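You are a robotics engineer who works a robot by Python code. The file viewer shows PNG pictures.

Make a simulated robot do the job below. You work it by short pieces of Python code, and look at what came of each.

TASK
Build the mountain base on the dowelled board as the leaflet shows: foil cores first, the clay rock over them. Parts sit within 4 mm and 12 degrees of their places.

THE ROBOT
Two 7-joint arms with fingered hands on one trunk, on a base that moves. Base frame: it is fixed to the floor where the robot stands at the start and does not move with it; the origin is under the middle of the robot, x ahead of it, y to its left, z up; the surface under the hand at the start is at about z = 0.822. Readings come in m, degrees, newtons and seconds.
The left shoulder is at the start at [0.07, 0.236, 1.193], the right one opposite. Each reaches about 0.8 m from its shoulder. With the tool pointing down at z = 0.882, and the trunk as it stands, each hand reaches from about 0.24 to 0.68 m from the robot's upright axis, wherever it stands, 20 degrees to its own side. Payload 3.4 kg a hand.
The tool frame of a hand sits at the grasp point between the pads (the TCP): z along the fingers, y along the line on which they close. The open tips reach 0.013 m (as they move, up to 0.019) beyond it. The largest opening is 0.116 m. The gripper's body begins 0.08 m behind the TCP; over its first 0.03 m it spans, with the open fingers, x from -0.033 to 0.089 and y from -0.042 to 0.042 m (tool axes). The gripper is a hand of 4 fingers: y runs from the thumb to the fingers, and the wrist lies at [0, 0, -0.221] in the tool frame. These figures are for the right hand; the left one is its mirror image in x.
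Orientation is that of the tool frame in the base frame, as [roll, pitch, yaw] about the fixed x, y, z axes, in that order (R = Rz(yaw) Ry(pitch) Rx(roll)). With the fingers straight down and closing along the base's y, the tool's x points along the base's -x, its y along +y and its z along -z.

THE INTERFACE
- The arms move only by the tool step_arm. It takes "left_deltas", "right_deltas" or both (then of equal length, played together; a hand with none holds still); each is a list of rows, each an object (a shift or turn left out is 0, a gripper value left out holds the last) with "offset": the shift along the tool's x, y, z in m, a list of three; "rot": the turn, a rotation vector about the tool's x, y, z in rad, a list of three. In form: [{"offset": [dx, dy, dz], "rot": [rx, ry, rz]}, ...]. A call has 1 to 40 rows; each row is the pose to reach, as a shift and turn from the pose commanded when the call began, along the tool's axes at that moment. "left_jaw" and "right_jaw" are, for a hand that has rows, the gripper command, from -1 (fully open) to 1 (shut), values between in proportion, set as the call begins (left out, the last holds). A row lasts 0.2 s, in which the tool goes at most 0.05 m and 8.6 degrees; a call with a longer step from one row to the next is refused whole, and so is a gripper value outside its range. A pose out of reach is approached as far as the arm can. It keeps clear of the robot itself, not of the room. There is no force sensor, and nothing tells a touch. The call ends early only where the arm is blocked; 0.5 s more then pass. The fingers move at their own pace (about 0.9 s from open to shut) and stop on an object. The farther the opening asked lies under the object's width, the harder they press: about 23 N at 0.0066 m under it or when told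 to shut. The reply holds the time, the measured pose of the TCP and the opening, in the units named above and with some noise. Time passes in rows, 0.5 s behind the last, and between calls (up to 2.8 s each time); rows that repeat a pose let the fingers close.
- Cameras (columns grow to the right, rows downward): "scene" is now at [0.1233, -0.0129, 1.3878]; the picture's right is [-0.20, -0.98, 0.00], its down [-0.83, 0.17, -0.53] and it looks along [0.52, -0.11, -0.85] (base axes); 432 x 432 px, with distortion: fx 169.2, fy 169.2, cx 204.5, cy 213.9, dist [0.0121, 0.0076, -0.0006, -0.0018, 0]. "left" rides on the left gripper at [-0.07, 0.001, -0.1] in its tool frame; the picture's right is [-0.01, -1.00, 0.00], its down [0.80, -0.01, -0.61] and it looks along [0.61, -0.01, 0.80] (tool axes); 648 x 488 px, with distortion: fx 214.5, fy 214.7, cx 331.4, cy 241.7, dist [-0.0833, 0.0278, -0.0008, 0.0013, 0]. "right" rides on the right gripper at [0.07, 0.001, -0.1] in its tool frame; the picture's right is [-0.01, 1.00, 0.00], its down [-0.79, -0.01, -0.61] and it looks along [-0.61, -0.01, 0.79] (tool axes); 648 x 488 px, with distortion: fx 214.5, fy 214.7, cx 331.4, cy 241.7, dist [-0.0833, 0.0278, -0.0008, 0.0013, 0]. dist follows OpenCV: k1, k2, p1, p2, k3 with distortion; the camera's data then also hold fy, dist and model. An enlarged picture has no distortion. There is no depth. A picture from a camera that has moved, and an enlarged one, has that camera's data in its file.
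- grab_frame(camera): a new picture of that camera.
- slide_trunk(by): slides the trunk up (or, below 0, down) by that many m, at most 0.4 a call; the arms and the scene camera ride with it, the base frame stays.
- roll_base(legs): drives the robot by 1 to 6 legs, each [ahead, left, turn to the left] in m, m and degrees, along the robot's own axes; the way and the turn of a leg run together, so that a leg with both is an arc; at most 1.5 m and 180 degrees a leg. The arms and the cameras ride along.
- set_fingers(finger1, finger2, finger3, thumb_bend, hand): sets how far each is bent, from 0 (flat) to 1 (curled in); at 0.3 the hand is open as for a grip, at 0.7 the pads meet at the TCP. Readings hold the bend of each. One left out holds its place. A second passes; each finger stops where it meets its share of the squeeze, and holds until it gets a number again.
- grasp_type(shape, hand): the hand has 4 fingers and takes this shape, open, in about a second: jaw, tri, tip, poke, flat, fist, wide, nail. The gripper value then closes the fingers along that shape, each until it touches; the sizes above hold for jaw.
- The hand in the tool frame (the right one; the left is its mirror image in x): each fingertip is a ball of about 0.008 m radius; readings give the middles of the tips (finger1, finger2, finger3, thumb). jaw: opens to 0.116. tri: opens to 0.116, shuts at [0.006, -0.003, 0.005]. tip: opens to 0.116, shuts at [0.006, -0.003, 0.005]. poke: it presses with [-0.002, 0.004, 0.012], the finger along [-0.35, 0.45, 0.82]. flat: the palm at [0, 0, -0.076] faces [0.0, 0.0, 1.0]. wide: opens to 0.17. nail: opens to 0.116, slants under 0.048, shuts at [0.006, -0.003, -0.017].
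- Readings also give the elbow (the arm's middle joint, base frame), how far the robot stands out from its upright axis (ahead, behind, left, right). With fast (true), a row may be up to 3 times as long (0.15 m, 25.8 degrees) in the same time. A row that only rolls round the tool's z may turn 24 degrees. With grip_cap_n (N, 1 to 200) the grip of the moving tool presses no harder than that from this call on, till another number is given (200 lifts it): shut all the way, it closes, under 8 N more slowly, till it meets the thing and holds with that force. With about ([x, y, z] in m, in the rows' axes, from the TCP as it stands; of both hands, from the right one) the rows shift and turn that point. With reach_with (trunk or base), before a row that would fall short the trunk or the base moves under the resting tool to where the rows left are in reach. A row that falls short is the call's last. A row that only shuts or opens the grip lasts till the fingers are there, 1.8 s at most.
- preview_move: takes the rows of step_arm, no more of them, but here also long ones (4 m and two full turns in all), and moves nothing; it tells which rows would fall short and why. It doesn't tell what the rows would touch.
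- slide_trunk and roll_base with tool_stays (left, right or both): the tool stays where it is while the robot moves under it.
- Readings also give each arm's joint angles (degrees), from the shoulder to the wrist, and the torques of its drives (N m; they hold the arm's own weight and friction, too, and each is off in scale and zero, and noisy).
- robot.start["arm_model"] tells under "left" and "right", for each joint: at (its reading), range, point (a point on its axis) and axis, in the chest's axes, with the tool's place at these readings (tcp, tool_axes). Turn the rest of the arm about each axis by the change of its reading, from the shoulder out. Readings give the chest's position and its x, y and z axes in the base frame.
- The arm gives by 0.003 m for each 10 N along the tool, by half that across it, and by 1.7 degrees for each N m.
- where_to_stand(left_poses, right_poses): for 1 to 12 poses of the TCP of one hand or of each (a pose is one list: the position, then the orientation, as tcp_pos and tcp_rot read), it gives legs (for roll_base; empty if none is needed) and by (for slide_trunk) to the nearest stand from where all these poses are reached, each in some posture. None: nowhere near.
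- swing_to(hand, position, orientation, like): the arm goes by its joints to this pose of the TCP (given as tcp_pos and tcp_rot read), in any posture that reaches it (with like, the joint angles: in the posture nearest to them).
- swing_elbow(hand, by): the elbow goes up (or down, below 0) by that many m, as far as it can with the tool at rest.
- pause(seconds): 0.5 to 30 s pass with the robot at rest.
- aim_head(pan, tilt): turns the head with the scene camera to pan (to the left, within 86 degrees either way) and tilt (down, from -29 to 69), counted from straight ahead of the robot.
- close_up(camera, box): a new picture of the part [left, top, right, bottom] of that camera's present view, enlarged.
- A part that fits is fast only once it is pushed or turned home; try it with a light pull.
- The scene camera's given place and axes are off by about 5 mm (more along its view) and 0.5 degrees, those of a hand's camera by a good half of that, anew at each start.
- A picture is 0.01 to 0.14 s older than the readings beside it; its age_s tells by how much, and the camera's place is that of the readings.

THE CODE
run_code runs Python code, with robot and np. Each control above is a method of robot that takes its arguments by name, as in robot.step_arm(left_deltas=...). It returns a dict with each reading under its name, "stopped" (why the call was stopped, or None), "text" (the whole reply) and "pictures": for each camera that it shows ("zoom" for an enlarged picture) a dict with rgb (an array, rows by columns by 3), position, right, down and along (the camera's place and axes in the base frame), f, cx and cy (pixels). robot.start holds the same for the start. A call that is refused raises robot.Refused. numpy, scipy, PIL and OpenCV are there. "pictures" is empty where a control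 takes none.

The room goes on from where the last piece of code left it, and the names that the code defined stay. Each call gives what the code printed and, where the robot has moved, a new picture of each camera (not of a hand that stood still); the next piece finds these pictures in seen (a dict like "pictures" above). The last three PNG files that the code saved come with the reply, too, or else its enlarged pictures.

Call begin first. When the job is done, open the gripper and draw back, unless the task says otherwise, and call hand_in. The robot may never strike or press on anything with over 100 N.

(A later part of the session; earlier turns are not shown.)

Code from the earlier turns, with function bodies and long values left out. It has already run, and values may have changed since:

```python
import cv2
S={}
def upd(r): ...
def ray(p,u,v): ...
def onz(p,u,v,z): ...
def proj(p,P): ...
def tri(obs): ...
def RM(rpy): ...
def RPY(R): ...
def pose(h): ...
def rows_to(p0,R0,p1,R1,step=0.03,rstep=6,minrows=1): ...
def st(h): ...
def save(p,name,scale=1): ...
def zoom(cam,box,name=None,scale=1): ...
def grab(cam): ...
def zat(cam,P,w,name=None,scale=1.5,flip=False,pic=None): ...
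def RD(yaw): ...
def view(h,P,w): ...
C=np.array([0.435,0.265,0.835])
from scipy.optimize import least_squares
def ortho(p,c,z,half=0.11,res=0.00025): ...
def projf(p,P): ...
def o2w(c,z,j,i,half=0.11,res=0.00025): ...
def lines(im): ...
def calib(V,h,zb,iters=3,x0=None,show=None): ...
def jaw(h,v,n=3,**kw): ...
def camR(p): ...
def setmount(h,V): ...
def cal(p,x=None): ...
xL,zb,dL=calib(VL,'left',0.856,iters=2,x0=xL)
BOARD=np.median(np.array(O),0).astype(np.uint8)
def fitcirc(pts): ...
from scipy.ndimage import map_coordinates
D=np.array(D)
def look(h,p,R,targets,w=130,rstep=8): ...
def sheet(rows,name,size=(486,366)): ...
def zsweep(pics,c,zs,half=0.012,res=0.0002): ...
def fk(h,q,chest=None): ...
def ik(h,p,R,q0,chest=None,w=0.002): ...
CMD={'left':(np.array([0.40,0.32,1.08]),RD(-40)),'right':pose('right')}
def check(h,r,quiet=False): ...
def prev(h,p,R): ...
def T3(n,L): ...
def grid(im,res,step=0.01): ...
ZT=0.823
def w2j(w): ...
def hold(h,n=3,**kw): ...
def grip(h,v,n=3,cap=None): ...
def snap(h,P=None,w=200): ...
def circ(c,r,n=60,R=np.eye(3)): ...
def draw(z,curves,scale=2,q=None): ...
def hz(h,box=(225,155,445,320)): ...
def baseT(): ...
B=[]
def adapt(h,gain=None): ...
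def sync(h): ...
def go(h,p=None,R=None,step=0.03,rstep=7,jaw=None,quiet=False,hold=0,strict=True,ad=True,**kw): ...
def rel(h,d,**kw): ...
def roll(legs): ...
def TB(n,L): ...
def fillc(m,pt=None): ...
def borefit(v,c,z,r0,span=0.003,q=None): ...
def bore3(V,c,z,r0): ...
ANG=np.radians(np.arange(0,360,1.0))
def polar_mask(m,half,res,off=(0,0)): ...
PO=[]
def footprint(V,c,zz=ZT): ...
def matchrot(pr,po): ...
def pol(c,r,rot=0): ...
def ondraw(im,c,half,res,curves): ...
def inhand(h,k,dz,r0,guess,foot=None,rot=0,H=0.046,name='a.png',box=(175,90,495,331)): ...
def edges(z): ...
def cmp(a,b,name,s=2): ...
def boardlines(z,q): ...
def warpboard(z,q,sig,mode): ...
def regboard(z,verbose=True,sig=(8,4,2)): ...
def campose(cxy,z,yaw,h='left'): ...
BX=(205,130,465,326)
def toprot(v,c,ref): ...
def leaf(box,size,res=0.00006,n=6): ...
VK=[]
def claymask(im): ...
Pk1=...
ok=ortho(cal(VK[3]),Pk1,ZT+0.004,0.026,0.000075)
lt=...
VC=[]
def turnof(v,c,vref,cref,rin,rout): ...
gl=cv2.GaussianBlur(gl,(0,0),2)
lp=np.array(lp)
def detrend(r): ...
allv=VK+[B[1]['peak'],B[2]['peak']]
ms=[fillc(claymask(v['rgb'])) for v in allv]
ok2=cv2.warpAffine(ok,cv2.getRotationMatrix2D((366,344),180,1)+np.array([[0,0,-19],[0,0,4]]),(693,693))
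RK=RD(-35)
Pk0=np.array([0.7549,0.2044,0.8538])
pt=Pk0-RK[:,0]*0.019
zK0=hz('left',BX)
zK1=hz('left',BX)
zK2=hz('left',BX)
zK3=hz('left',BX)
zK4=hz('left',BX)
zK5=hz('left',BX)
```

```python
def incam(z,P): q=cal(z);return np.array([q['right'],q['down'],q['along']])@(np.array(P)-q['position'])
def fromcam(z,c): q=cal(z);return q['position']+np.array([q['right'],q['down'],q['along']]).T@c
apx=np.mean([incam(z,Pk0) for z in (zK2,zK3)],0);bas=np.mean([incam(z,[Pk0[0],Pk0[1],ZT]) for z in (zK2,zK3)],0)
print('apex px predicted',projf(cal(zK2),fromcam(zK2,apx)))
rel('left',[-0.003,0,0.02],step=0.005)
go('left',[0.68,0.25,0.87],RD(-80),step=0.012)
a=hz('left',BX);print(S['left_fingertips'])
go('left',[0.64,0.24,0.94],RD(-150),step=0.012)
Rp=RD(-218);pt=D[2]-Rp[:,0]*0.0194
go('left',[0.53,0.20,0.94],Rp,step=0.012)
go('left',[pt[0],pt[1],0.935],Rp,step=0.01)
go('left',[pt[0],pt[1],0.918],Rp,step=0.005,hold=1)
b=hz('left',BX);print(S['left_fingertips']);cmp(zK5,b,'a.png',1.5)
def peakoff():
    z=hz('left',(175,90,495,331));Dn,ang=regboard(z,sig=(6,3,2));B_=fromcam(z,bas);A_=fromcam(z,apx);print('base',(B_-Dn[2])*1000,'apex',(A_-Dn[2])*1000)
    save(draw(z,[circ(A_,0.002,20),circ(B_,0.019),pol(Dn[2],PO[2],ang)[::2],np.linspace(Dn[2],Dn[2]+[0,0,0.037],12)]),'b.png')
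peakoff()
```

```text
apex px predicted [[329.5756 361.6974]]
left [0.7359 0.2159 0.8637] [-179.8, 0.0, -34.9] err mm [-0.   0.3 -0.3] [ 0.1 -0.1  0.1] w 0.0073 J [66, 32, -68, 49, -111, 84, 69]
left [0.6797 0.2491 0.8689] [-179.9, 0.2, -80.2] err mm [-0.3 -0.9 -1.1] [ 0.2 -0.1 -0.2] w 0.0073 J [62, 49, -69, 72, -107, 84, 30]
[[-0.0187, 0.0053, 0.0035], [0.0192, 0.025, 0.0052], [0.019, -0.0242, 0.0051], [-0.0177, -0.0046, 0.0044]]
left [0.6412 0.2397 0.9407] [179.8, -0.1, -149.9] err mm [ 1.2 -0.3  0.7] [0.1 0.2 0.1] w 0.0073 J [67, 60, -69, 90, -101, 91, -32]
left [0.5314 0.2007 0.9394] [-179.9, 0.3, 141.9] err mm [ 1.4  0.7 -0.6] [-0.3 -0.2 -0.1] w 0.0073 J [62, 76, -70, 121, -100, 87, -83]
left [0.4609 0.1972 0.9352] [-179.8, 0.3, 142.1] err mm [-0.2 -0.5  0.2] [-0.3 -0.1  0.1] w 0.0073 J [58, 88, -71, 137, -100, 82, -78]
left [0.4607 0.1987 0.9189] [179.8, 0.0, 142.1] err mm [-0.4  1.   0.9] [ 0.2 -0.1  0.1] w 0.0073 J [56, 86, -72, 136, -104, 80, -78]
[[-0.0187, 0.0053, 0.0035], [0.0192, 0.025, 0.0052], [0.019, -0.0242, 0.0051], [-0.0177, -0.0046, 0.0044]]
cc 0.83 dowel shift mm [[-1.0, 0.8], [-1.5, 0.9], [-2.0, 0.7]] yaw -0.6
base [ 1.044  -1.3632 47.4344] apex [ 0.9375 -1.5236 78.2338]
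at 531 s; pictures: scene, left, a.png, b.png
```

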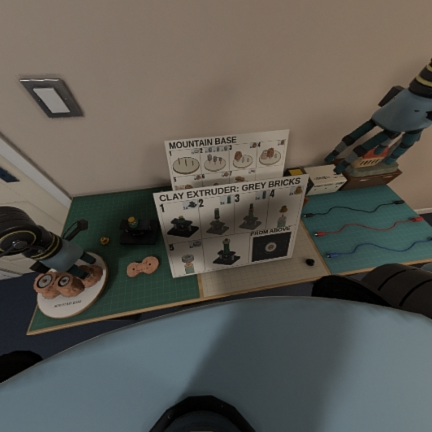

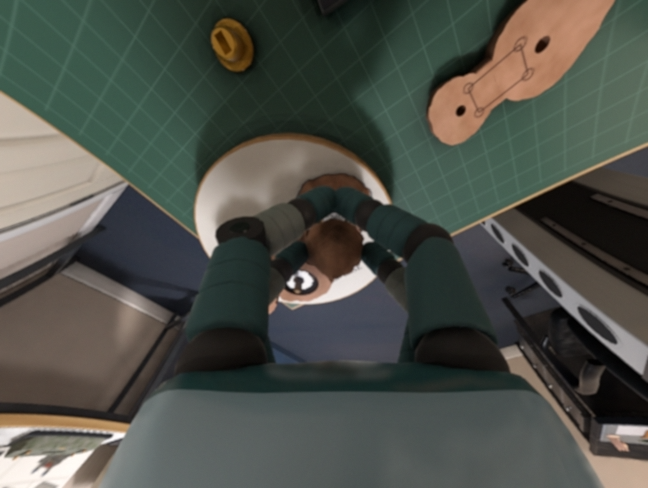

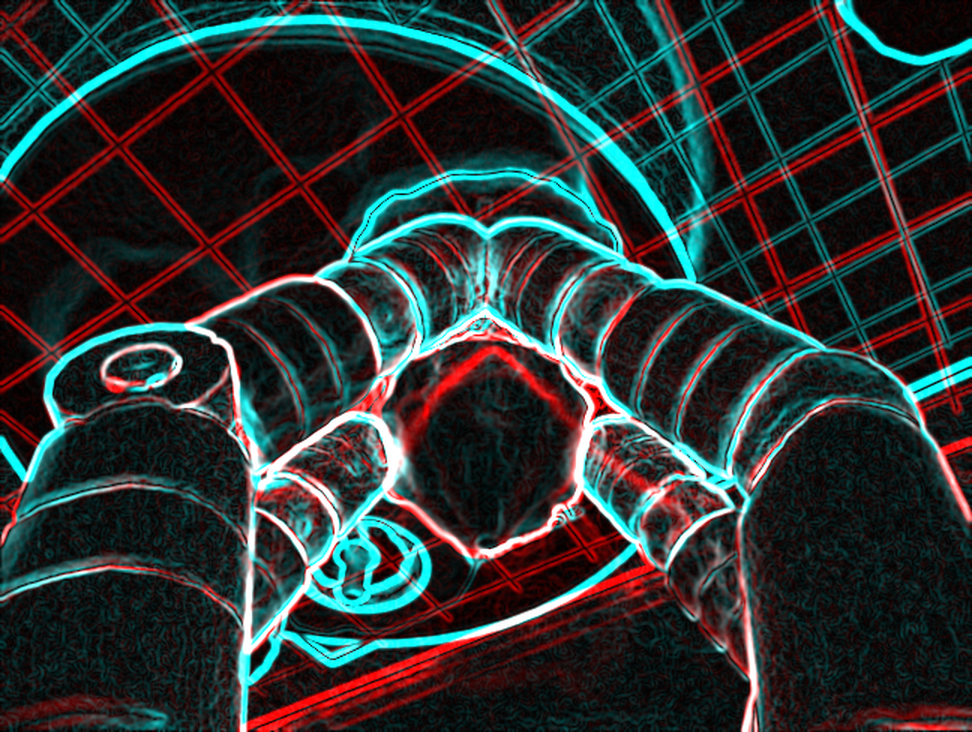

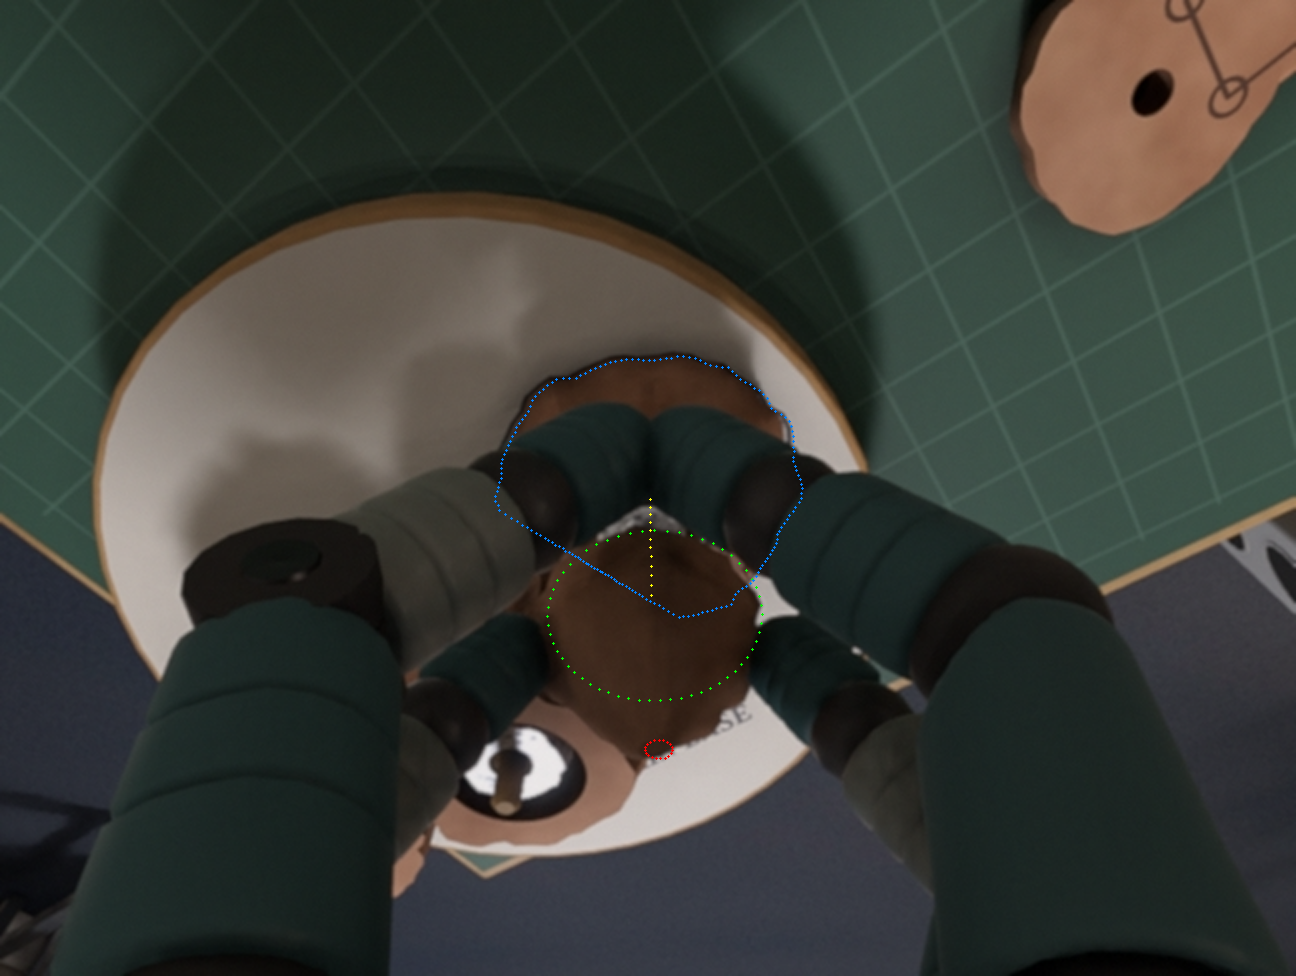

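```python
def rimpts(im,c0,r0):
    f=cv2.GaussianBlur(im.astype(np.float32),(0,0),1.2);sat=(f[...,0]-f[...,2])/(f[...,0]+5);out=np.full(360,np.nan)
    for n,a in enumerate(ANG):
        rr=np.arange(r0-16,r0+12,0.25);co=[c0[0]-rr*np.cos(a),c0[1]-rr*np.sin(a)]
        s=map_coordinates(sat,co,order=1);R_=map_coordinates(f[...,0],co,order=1);G_=map_coordinates(f[...,1],co,order=1)
        s0=s[:12].mean()
        if not(0.02<s0<0.28) or s[:12].std()>0.02 or R_[:12].min()<50 or (R_-G_)[:12].min()<0: continue
        k=np.nonzero(s>s0+0.16)[0]
        if len(k) and s[k[0]:k[0]+14].max()>s0+0.22: out[n]=rr[k[0]]
    return out
RIM0=rimpts(BOARD,(421,461),368);print(np.nanmean(RIM0),np.isfinite(RIM0).sum())
def regrim(z):
    r=rimpts(ortho(cal(z),C,zb),(421,461),368)-RIM0;ok=np.isfinite(r)
    s=least_squares(lambda v:(r-v[0]*np.cos(ANG)-v[1]*np.sin(ANG)-v[2])[ok].tolist()+[v[2]*2],[0,0,0],loss='soft_l1',f_scale=0.5)
    print('rim n',ok.sum(),'shift mm',s.x*0.25,'res',np.std(s.fun)*0.25);return np.array([s.x[0],s.x[1],0])*0.00025
for v in VC[:2]: regboard(v);regrim(v)
def peakoff():
    z=hz('left',(145,70,525,356));sh=regrim(z);Dn=D+sh;B_=fromcam(z,bas);A_=fromcam(z,apx);print('base',(B_-Dn[2])*1000,'apex',(A_-Dn[2])*1000)
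    save(draw(z,[circ(A_,0.002,20),circ(B_,0.019),pol(Dn[2],PO[2],0)[::2],np.linspace(Dn[2],Dn[2]+[0,0,0.037],12),circ(Dn[1]+[0,0,0.055],0.002,16)]),'b.png');return z
z=peakoff();print(cal(z)['right'])
```

```text
372.9173611111111 360
cc 0.98 dowel shift mm [[-0.6, 0.1], [-0.6, 0.1], [-0.6, 0.1]] yaw -0.04
rim n 259 shift mm [-0.554   0.1968  0.1988] res 0.26397778187330584
cc 0.94 dowel shift mm [[-0.9, 0.3], [-1.0, 0.3], [-1.1, 0.3]] yaw -0.06
rim n 176 shift mm [-0.9876  0.2639  0.1922] res 0.0828224817004494
rim n 150 shift mm [-1.3527  1.7385  0.5468] res 0.1219861145741638
base [ 0.3716 -2.3535 47.4355] apex [ 0.2655 -2.5139 78.2349]
[-0.6076 -0.7942 -0.0048]
at 533 s; pictures: b.png
```

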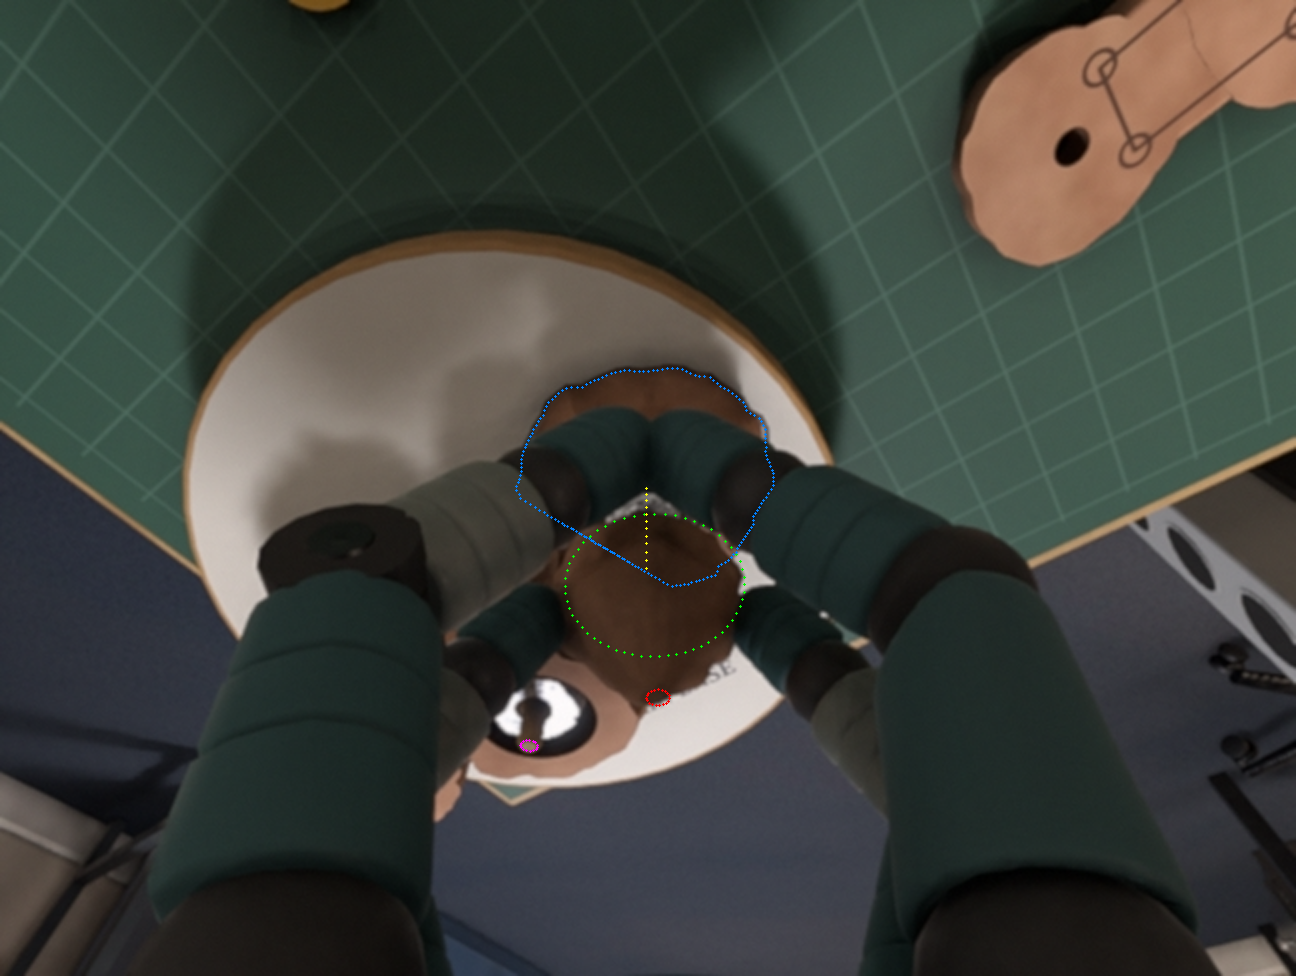

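```python
rel('left',[-0.0007,0.0018,-0.007],step=0.002,hold=1);z=peakoff();a=hz('left',BX)
rel('left',[0,0,-0.006],step=0.001,hold=1);b=hz('left',BX)
print(S['left_fingertips']);cmp(a,b,'a.png',1.5)
```

```text
left [0.4604 0.1997 0.9107] [179.9, -0.1, 142.0] err mm [ 0.1  0.1 -0.4] [ 0.1  0.  -0. ] w 0.0073 J [55, 86, -73, 135, -105, 79, -78]
rim n 148 shift mm [-0.0424  0.8397  0.0286] res 0.07318283633325846
base [-0.6001  0.0818 39.2506] apex [-0.6732 -0.0781 70.0501]
left [0.4614 0.1991 0.9057] [179.9, -0.1, 142.0] err mm [ 1.1 -0.5  0.6] [ 0.1  0.  -0. ] w 0.0073 J [54, 86, -73, 135, -106, 78, -78]
[[-0.0187, 0.0053, 0.0035], [0.0192, 0.025, 0.0052], [0.019, -0.0242, 0.0051], [-0.0177, -0.0046, 0.0044]]
at 543 s; pictures: scene, left, b.png, a.png
```

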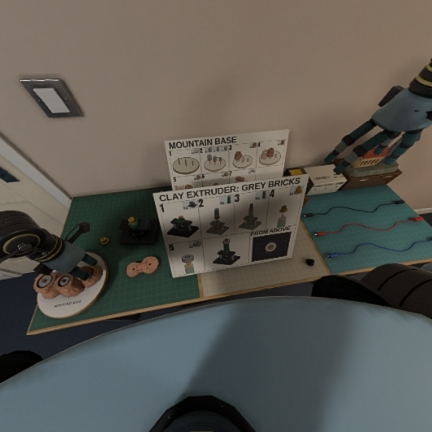

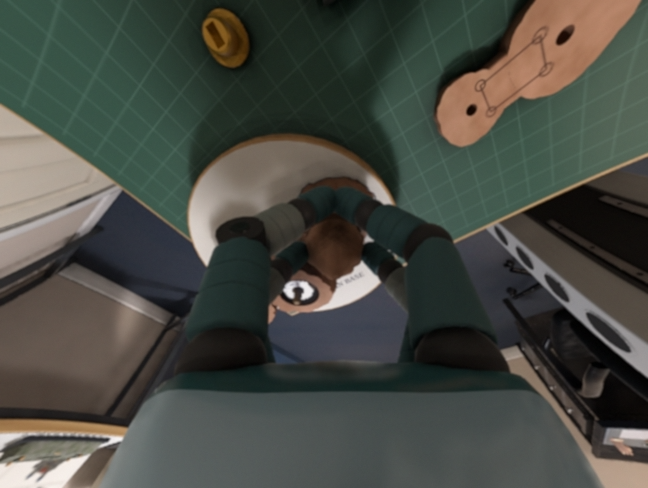

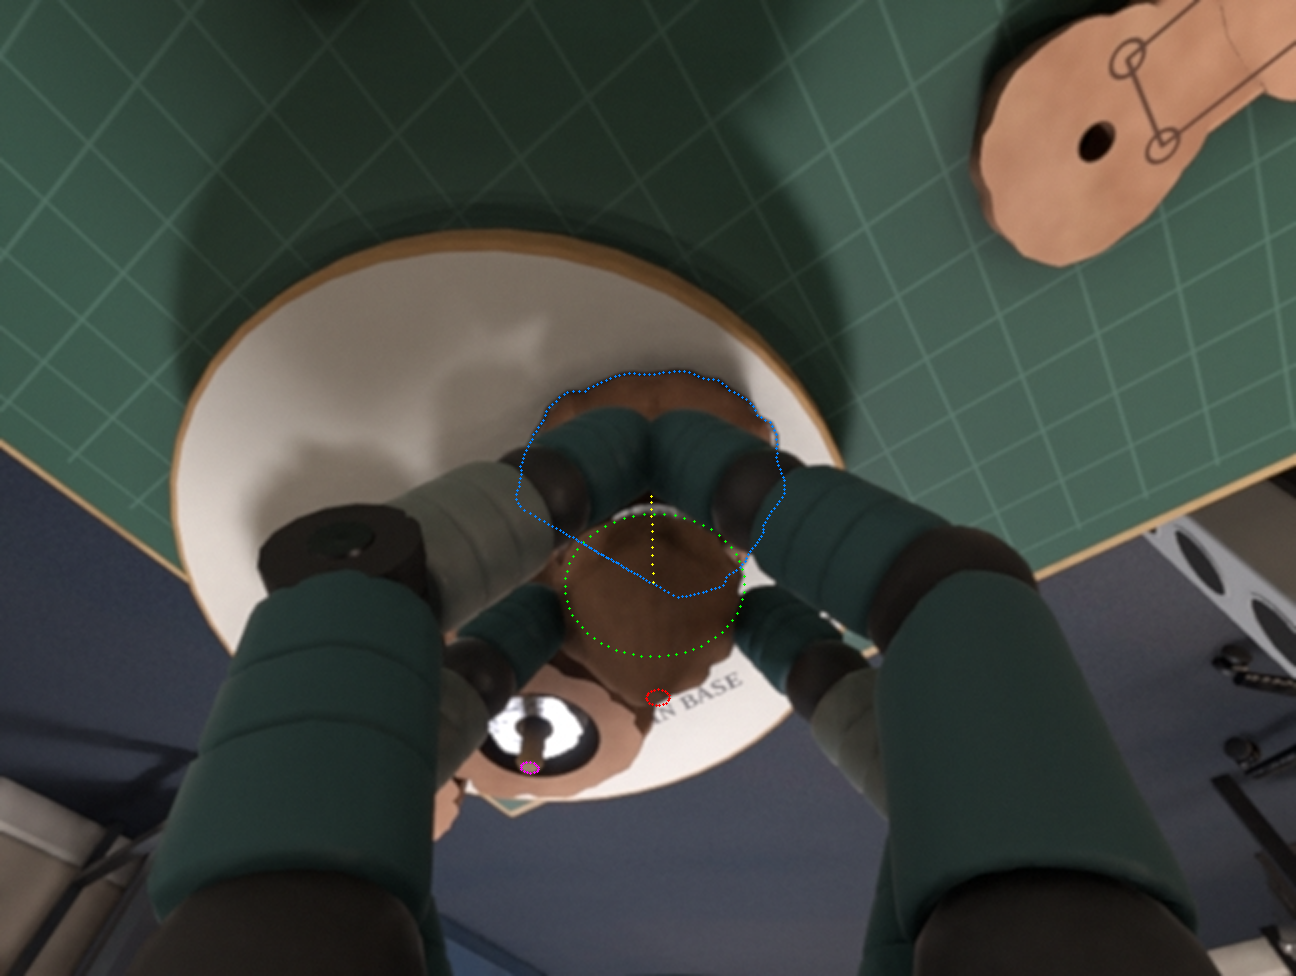

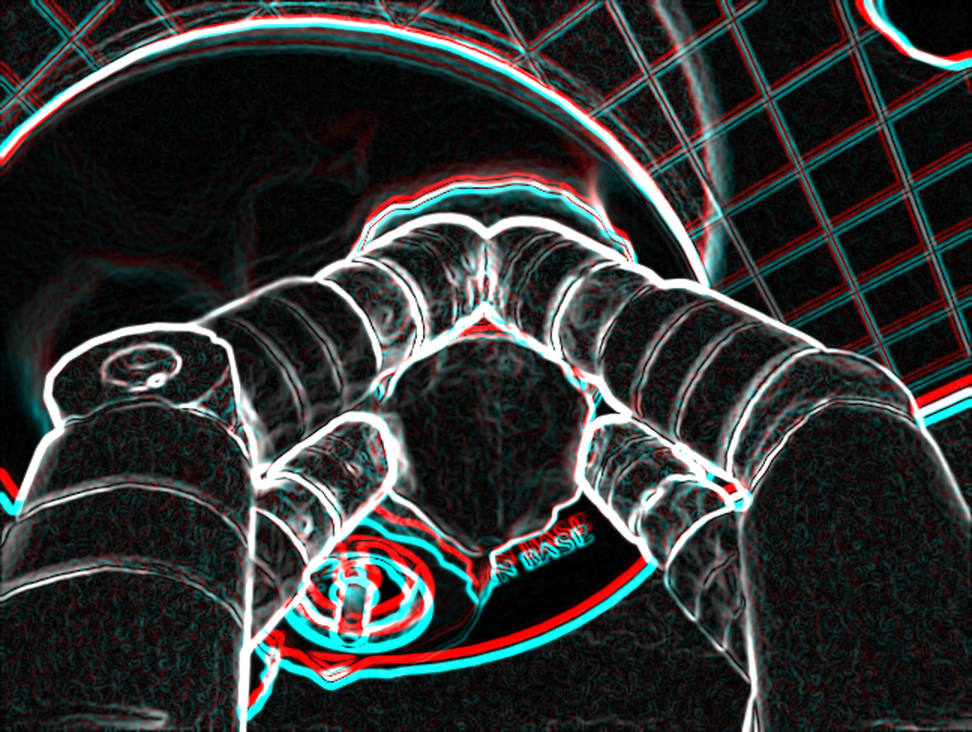

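```python
def flow(a,b,box):
    l,t,r_,bt=box;ea,eb=edges(a).astype(np.float32),edges(b).astype(np.float32)
    m=cv2.matchTemplate(eb[t-12:bt+12,l-12:r_+12],ea[t:bt,l:r_],cv2.TM_CCOEFF_NORMED);i,j=np.unravel_index(m.argmax(),m.shape);return j-12,i-12,round(float(m.max()),2)
ims=[]
for d in (0.003,0.002,0.0015,0.0015):
    rel('left',[0,0,-d],step=0.001,hold=1);c=hz('left',BX);ims.append(c)
    print('  peak',flow(b,c,(300,335,395,375)),'dowel',flow(b,c,(200,375,275,440)),S['left_joint torques'],(np.array(S['left_fingertips'])[1:3]*1000).tolist())
sheet([ims[:2],ims[2:]],'a.png',(648,488));cmp(b,c,'b.png',1.5)
```

```text
left [0.461  0.1987 0.9014] [179.7, 0.1, 142.1] err mm [ 0.7 -0.9 -0.7] [ 0.2 -0.2  0.1] w 0.007 J [54, 86, -74, 135, -106, 78, -78]
  peak (np.int64(0), np.int64(0), 0.59) dowel (np.int64(-2), np.int64(9), 0.96) [4.69, 3.24, 4.82, 1.18, -0.13, 0.03, 0.06] [[19.2, 25.0, 5.2], [19.0, -24.2, 5.1000000000000005]]
left [0.4603 0.1996 0.9007] [179.8, 0.1, 142.1] err mm [-0.  -0.   0.6] [ 0.1 -0.2  0.1] w 0.007 J [54, 86, -74, 134, -106, 78, -78]
  peak (np.int64(0), np.int64(0), 0.46) dowel (np.int64(-3), np.int64(12), 0.62) [4.85, 3.44, 5.09, 0.85, -0.25, 0.16, 0.02] [[19.2, 25.0, 5.2], [19.0, -24.2, 5.1000000000000005]]
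left [0.4596 0.1989 0.8996] [179.7, 0.0, 142.1] err mm [-0.7 -0.7  1. ] [ 0.2 -0.2  0.1] w 0.0072 J [54, 86, -74, 134, -106, 78, -78]
  peak (np.int64(0), np.int64(1), 0.47) dowel (np.int64(-3), np.int64(12), 0.36) [4.28, 2.97, 4.22, 1.02, -0.15, 0.06, 0.07] [[19.2, 25.0, 5.2], [19.0, -24.2, 5.1000000000000005]]
left [0.4596 0.1989 0.8991] [179.7, -0.1, 142.1] err mm [-0.7 -0.7  2. ] [ 0.3 -0.1  0.1] w 0.0072 J [54, 86, -74, 134, -106, 78, -78]
  peak (np.int64(0), np.int64(2), 0.47) dowel (np.int64(-4), np.int64(12), 0.22) [3.45, 2.95, 3.76, 1.42, -0.15, -0.02, 0.07] [[19.2, 25.0, 5.2], [19.0, -24.2, 5.1000000000000005]]
at 553 s; pictures: scene, left, a.png, b.png
```

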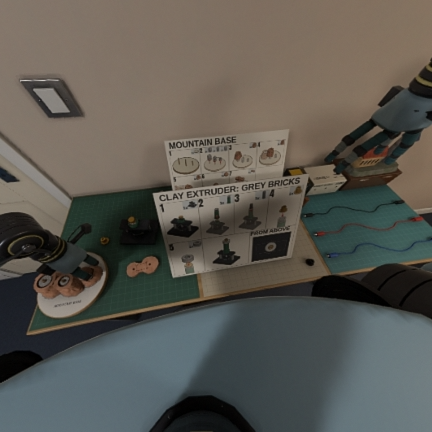

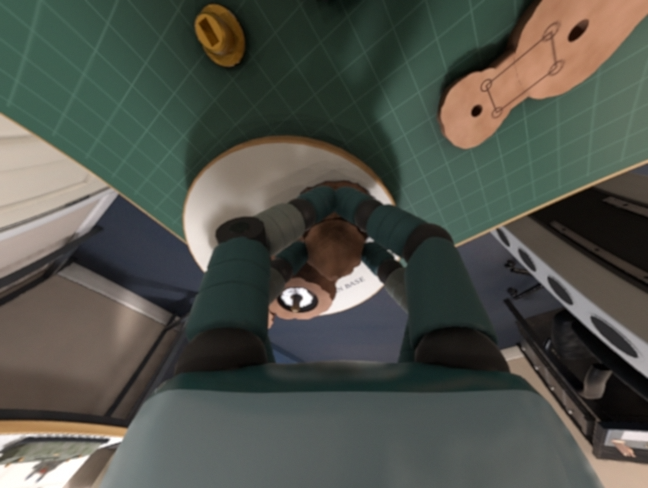

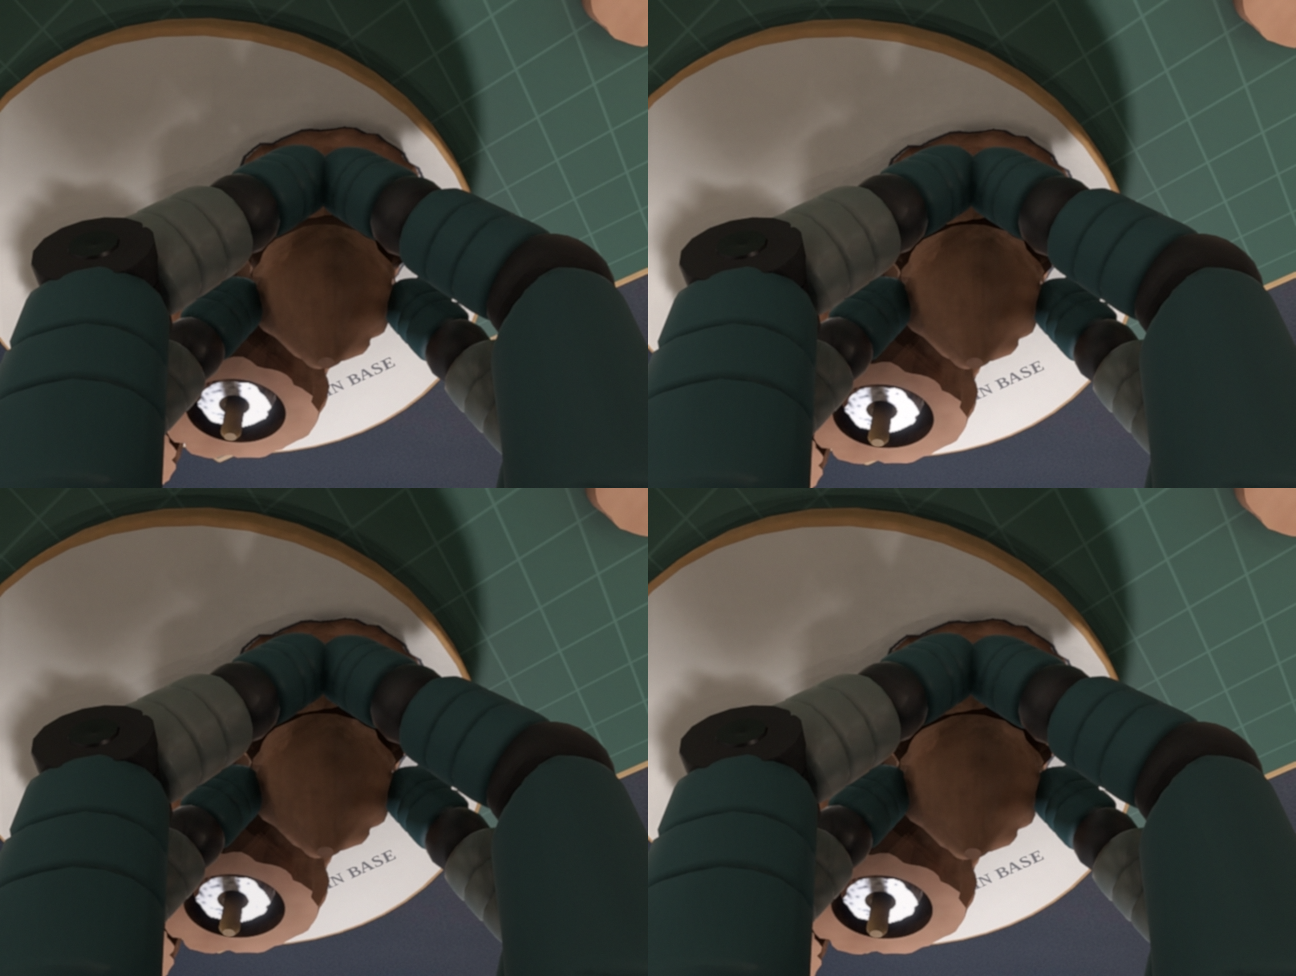

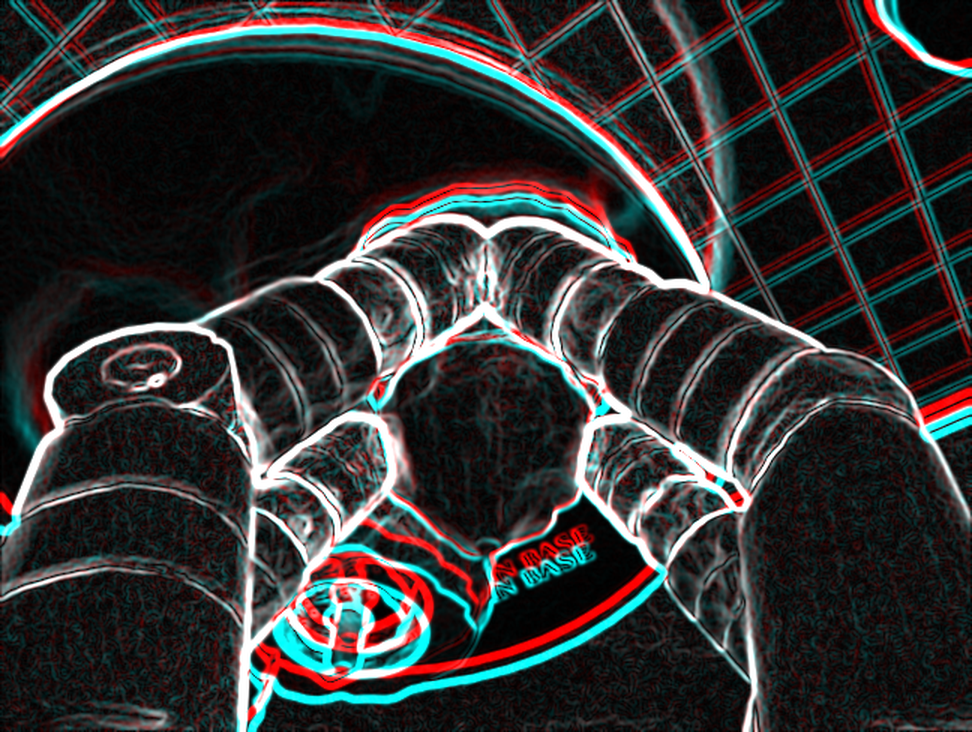

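```python
rel('left',[0,0,-0.002],step=0.001,hold=2,strict=False);c1=hz('left',BX);print(S['left_joint torques'],flow(b,c1,(300,335,395,375)))
rel('left',[0,0,0.004],step=0.001,hold=2);c2=hz('left',BX);print(S['left_joint torques'],flow(c1,c2,(300,335,395,375)))
rel('left',[0,0,0.0025],step=0.001,hold=2);c3=hz('left',BX);print(S['left_joint torques'],flow(c2,c3,(300,335,395,375)))
cmp(c2,c3,'a.png',1.5)
```

```text
left [0.46   0.1995 0.8991] [179.7, -0.2, 142.1] err mm [-0.3 -0.1  4. ] [ 0.3 -0.   0.1] w 0.0074 J [54, 85, -74, 134, -107, 78, -78]
!! None ["left joints allow a turn about the tool's z of: [90.0, -250.0]"]
[3.27, 2.59, 3.02, 1.15, -0.04, -0.16, 0.04] (np.int64(-1), np.int64(4), 0.49)
left [0.4615 0.2004 0.9   ] [179.8, 0.0, 142.1] err mm [1.2 0.8 0.9] [ 0.1 -0.1  0.1] w 0.0074 J [54, 86, -74, 134, -106, 78, -78]
[4.58, 4.43, 4.51, 0.99, -0.34, 0.15, 0.03] (np.int64(0), np.int64(-2), 0.91)
left [0.4601 0.1988 0.9022] [179.8, 0.0, 142.0] err mm [-0.2 -0.8  0.6] [ 0.1 -0.1 -0. ] w 0.0074 J [54, 86, -74, 135, -106, 78, -78]
[5.82, 3.75, 5.23, 1.44, -0.01, 0.09, 0.04] (np.int64(0), np.int64(-1), 0.84)
at 563 s; pictures: scene, a.png
```

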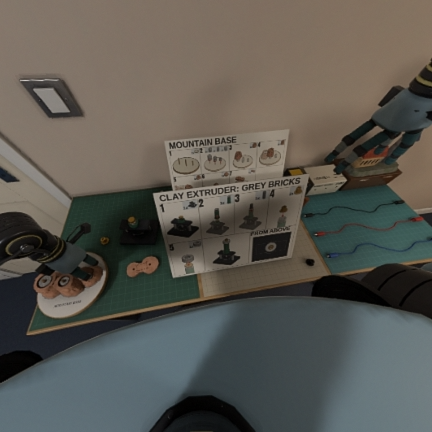

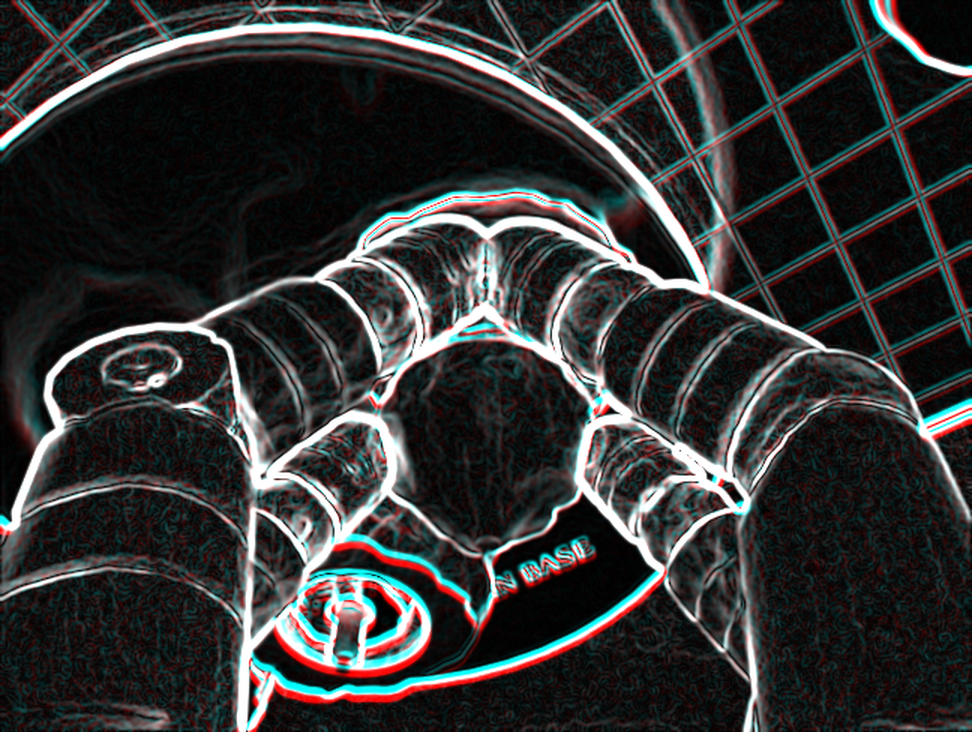

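```python
rel('left',[0,0,-0.0045],step=0.001,hold=2,strict=False)
rel('left',[0,0,0.0015],step=0.001,strict=False,quiet=True)
r=upd(robot.set_fingers(finger2=0.55,finger3=0.55,hand='left'));print(r['left_bend'],r['left_fingertips'])
rel('left',[0,0,0.05],step=0.008)
VP=[]
go('left',[0.47,0.19,0.98],RD(-200),jaw=-1)
for p,yaw in [([0.47,0.21,0.975],-180),([0.47,0.17,0.975],-100),([0.47,0.21,0.975],-10)]:
    o=look('left',p,RD(yaw),{'b':[0.444,0.215,zb+0.04]},150);VP.append(o['b'])
sheet([VP],'a.png',(648,488))
zat('scene',D[2]+[0,0.02,0.03],60,'b.png',2)
```

```text
left [0.4601 0.1999 0.8982] [179.8, -0.2, 142.1] err mm [-0.2  0.3  1.1] [0.3 0.  0.1] w 0.0074 J [53, 86, -74, 134, -107, 78, -78]
[0.71, 0.55, 0.55, 0.7] [[-0.0187, 0.0053, 0.0035], [0.0187, 0.0294, 0.0051], [0.0182, -0.029, 0.005], [-0.0177, -0.0046, 0.0044]]
left [0.459  0.2    0.9475] [179.8, 0.0, 142.1] err mm [-1.3  0.4 -1.1] [ 0.1 -0.1  0.1] w 0.0 J [58, 88, -68, 137, -98, 84, -79]
left [0.4704 0.1898 0.9795] [179.7, -0.1, 160.1] err mm [ 0.4 -0.2 -0.5] [ 0.3 -0.   0.1] w 0.1151 J [61, 85, -64, 136, -94, 90, -59]
left [0.4685 0.2105 0.9753] [179.8, -0.3, -180.0] err mm [-1.5  0.5  0.3] [ 0.2  0.3 -0. ] w 0.1152 J [60, 89, -64, 135, -93, 88, -44]
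left [0.47   0.1712 0.9751] [179.8, -0.1, -99.9] err mm [0.  1.2 0.1] [-0.1  0.2  0.1] w 0.1152 J [58, 81, -61, 137, -96, 92, 45]
left [0.4712 0.2086 0.9753] [180.0, 0.0, -9.9] err mm [ 1.2 -1.4  0.3] [ 0.  -0.   0.1] w 0.1152 J [54, 89, -58, 135, -94, 87, 126]
at 580 s; pictures: scene, left, a.png, b.png
```

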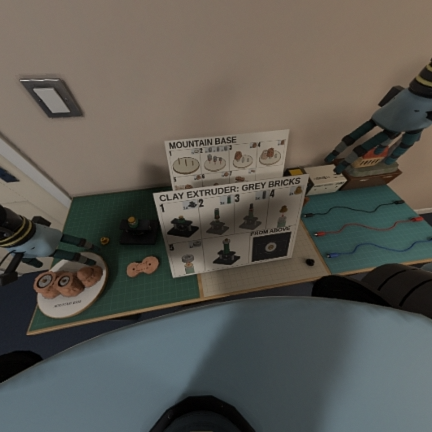

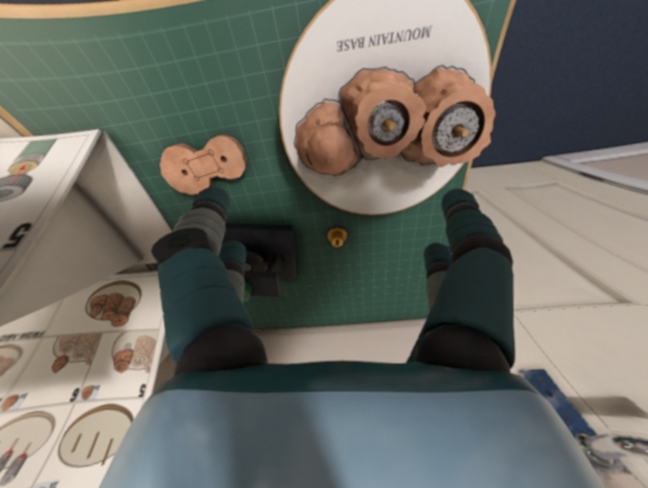

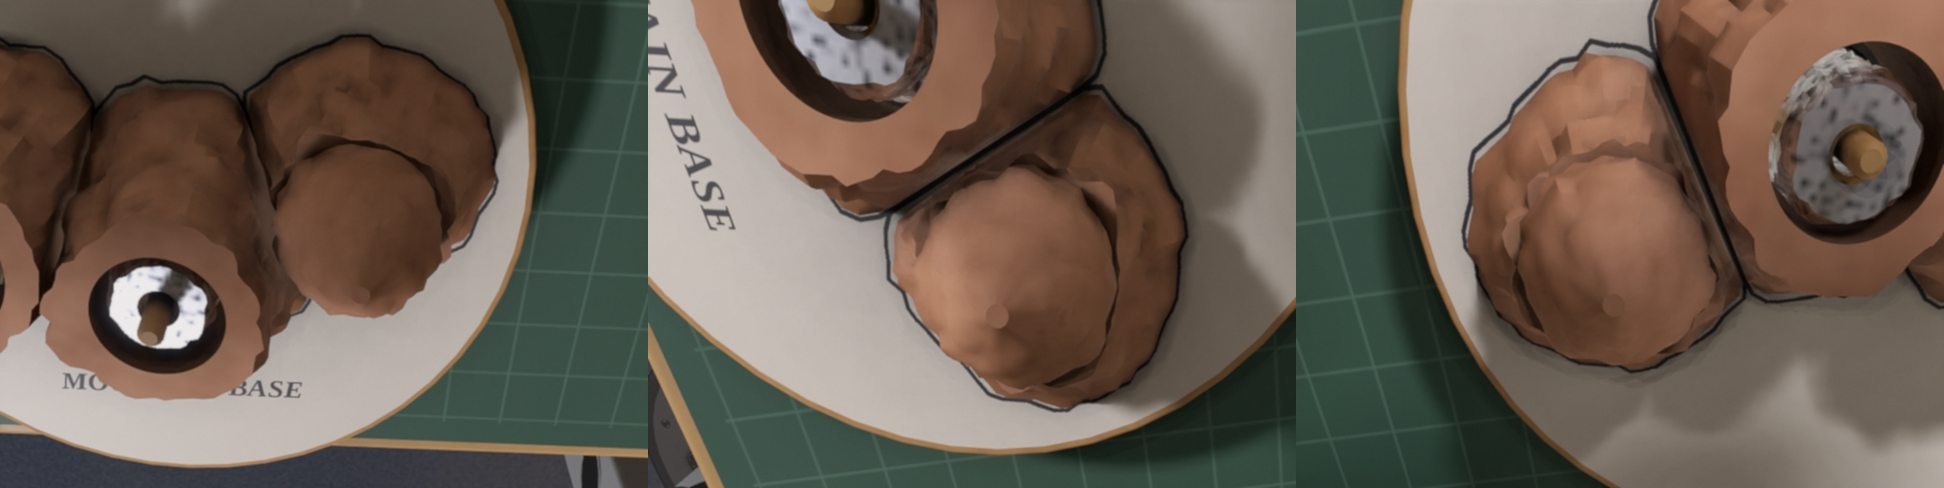

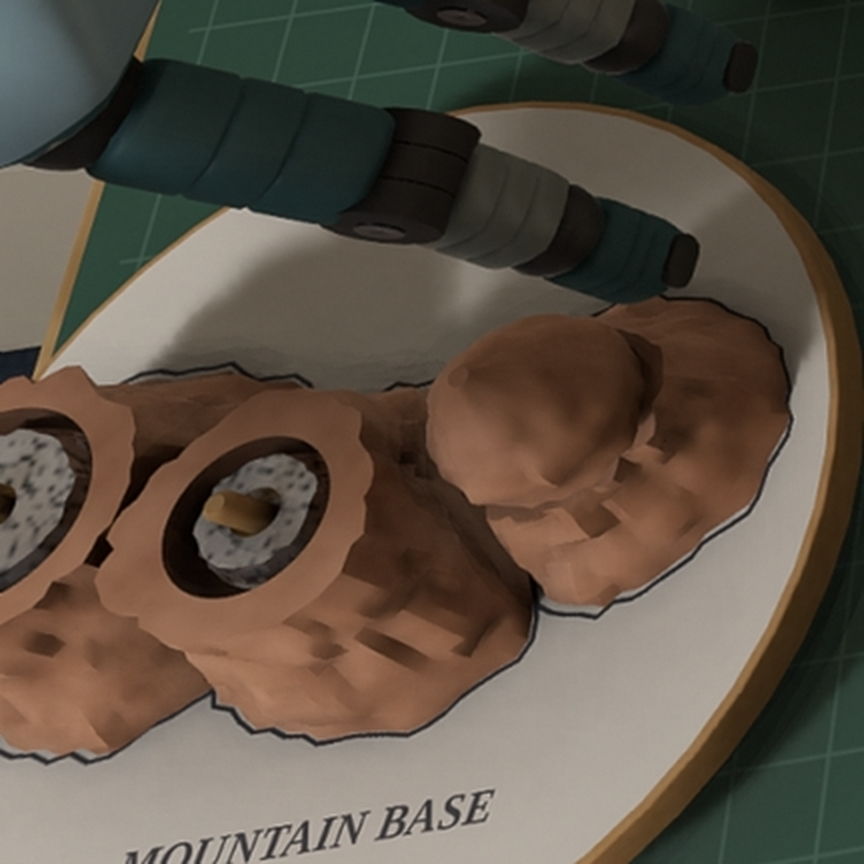

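```python
def regcam(z):
    try: Dn,ang=regboard(z,False,(6,3,2));sh=Dn[1]-D[1]
    except Exception: sh=np.zeros(3)
    q=cal(z);q['position']=q['position']-sh;return q
P,e=tri([(regcam(VP[0]),362,296),(regcam(VP[1]),348,317),(regcam(VP[2]),316,304)]);print('apex',P,(P-D[2])*1000,e)
go('left',[0.49,0.20,1.0],RD(-85))
roll([[-0.06,0.06,0]])
go('left',[0.45,0.12,0.98],RD(-85),strict=False);sync('left')
VT=[]
for p,yaw in [([0.45,0.05,0.93],-85),([0.43,0.07,0.93],-30),([0.44,0.075,0.93],-150)]:
    VT.append(look('left',p,RD(yaw),{'p':[0.45,0.06,0.83]},220)['p'])
sheet([VT],'a.png',(648,488))
sheet([[ortho(cal(v),[0.45,0.06],0.832,0.065,0.0002) for v in VT]],'b.png',(650,650))
```

```text
apex [0.4391 0.2184 0.9022] [-6.7175  8.7413 46.3399] [0.009  0.0114 0.0199]
left [0.4902 0.2    0.9993] [179.8, -0.2, -84.8] err mm [ 0.2  0.  -0.7] [-0.2  0.2  0.2] w 0.1152 J [56, 82, -54, 132, -91, 94, 53]
base [0.0745, -0.0393, 0.1] None
left [0.4306 0.2591 1.0004]
right [ 0.4414 -0.4857  1.1441]
left [0.4482 0.1199 0.9796] [179.9, 0.0, -85.1] err mm [-1.8 -0.1 -0.4] [-0.   0.1 -0.1] w 0.1152 J [61, 50, -63, 127, -102, 104, 75]
left [0.4508 0.0497 0.9295] [-180.0, 0.0, -85.1] err mm [ 0.8 -0.3 -0.5] [ 0.  -0.  -0.1] w 0.1152 J [59, 36, -71, 119, -112, 101, 82]
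left [0.431  0.0697 0.9304] [-179.9, -0.1, -29.8] err mm [ 1.  -0.3  0.4] [ 0.  -0.1  0.2] w 0.1152 J [55, 41, -68, 126, -113, 102, 137]
left [0.44   0.0752 0.9299] [179.9, 0.2, -149.9] err mm [ 0.   0.2 -0.1] [ 0.2 -0.1  0.1] w 0.1152 J [65, 44, -78, 124, -108, 95, 18]
at 596 s; pictures: scene, right, left, a.png, b.png
```

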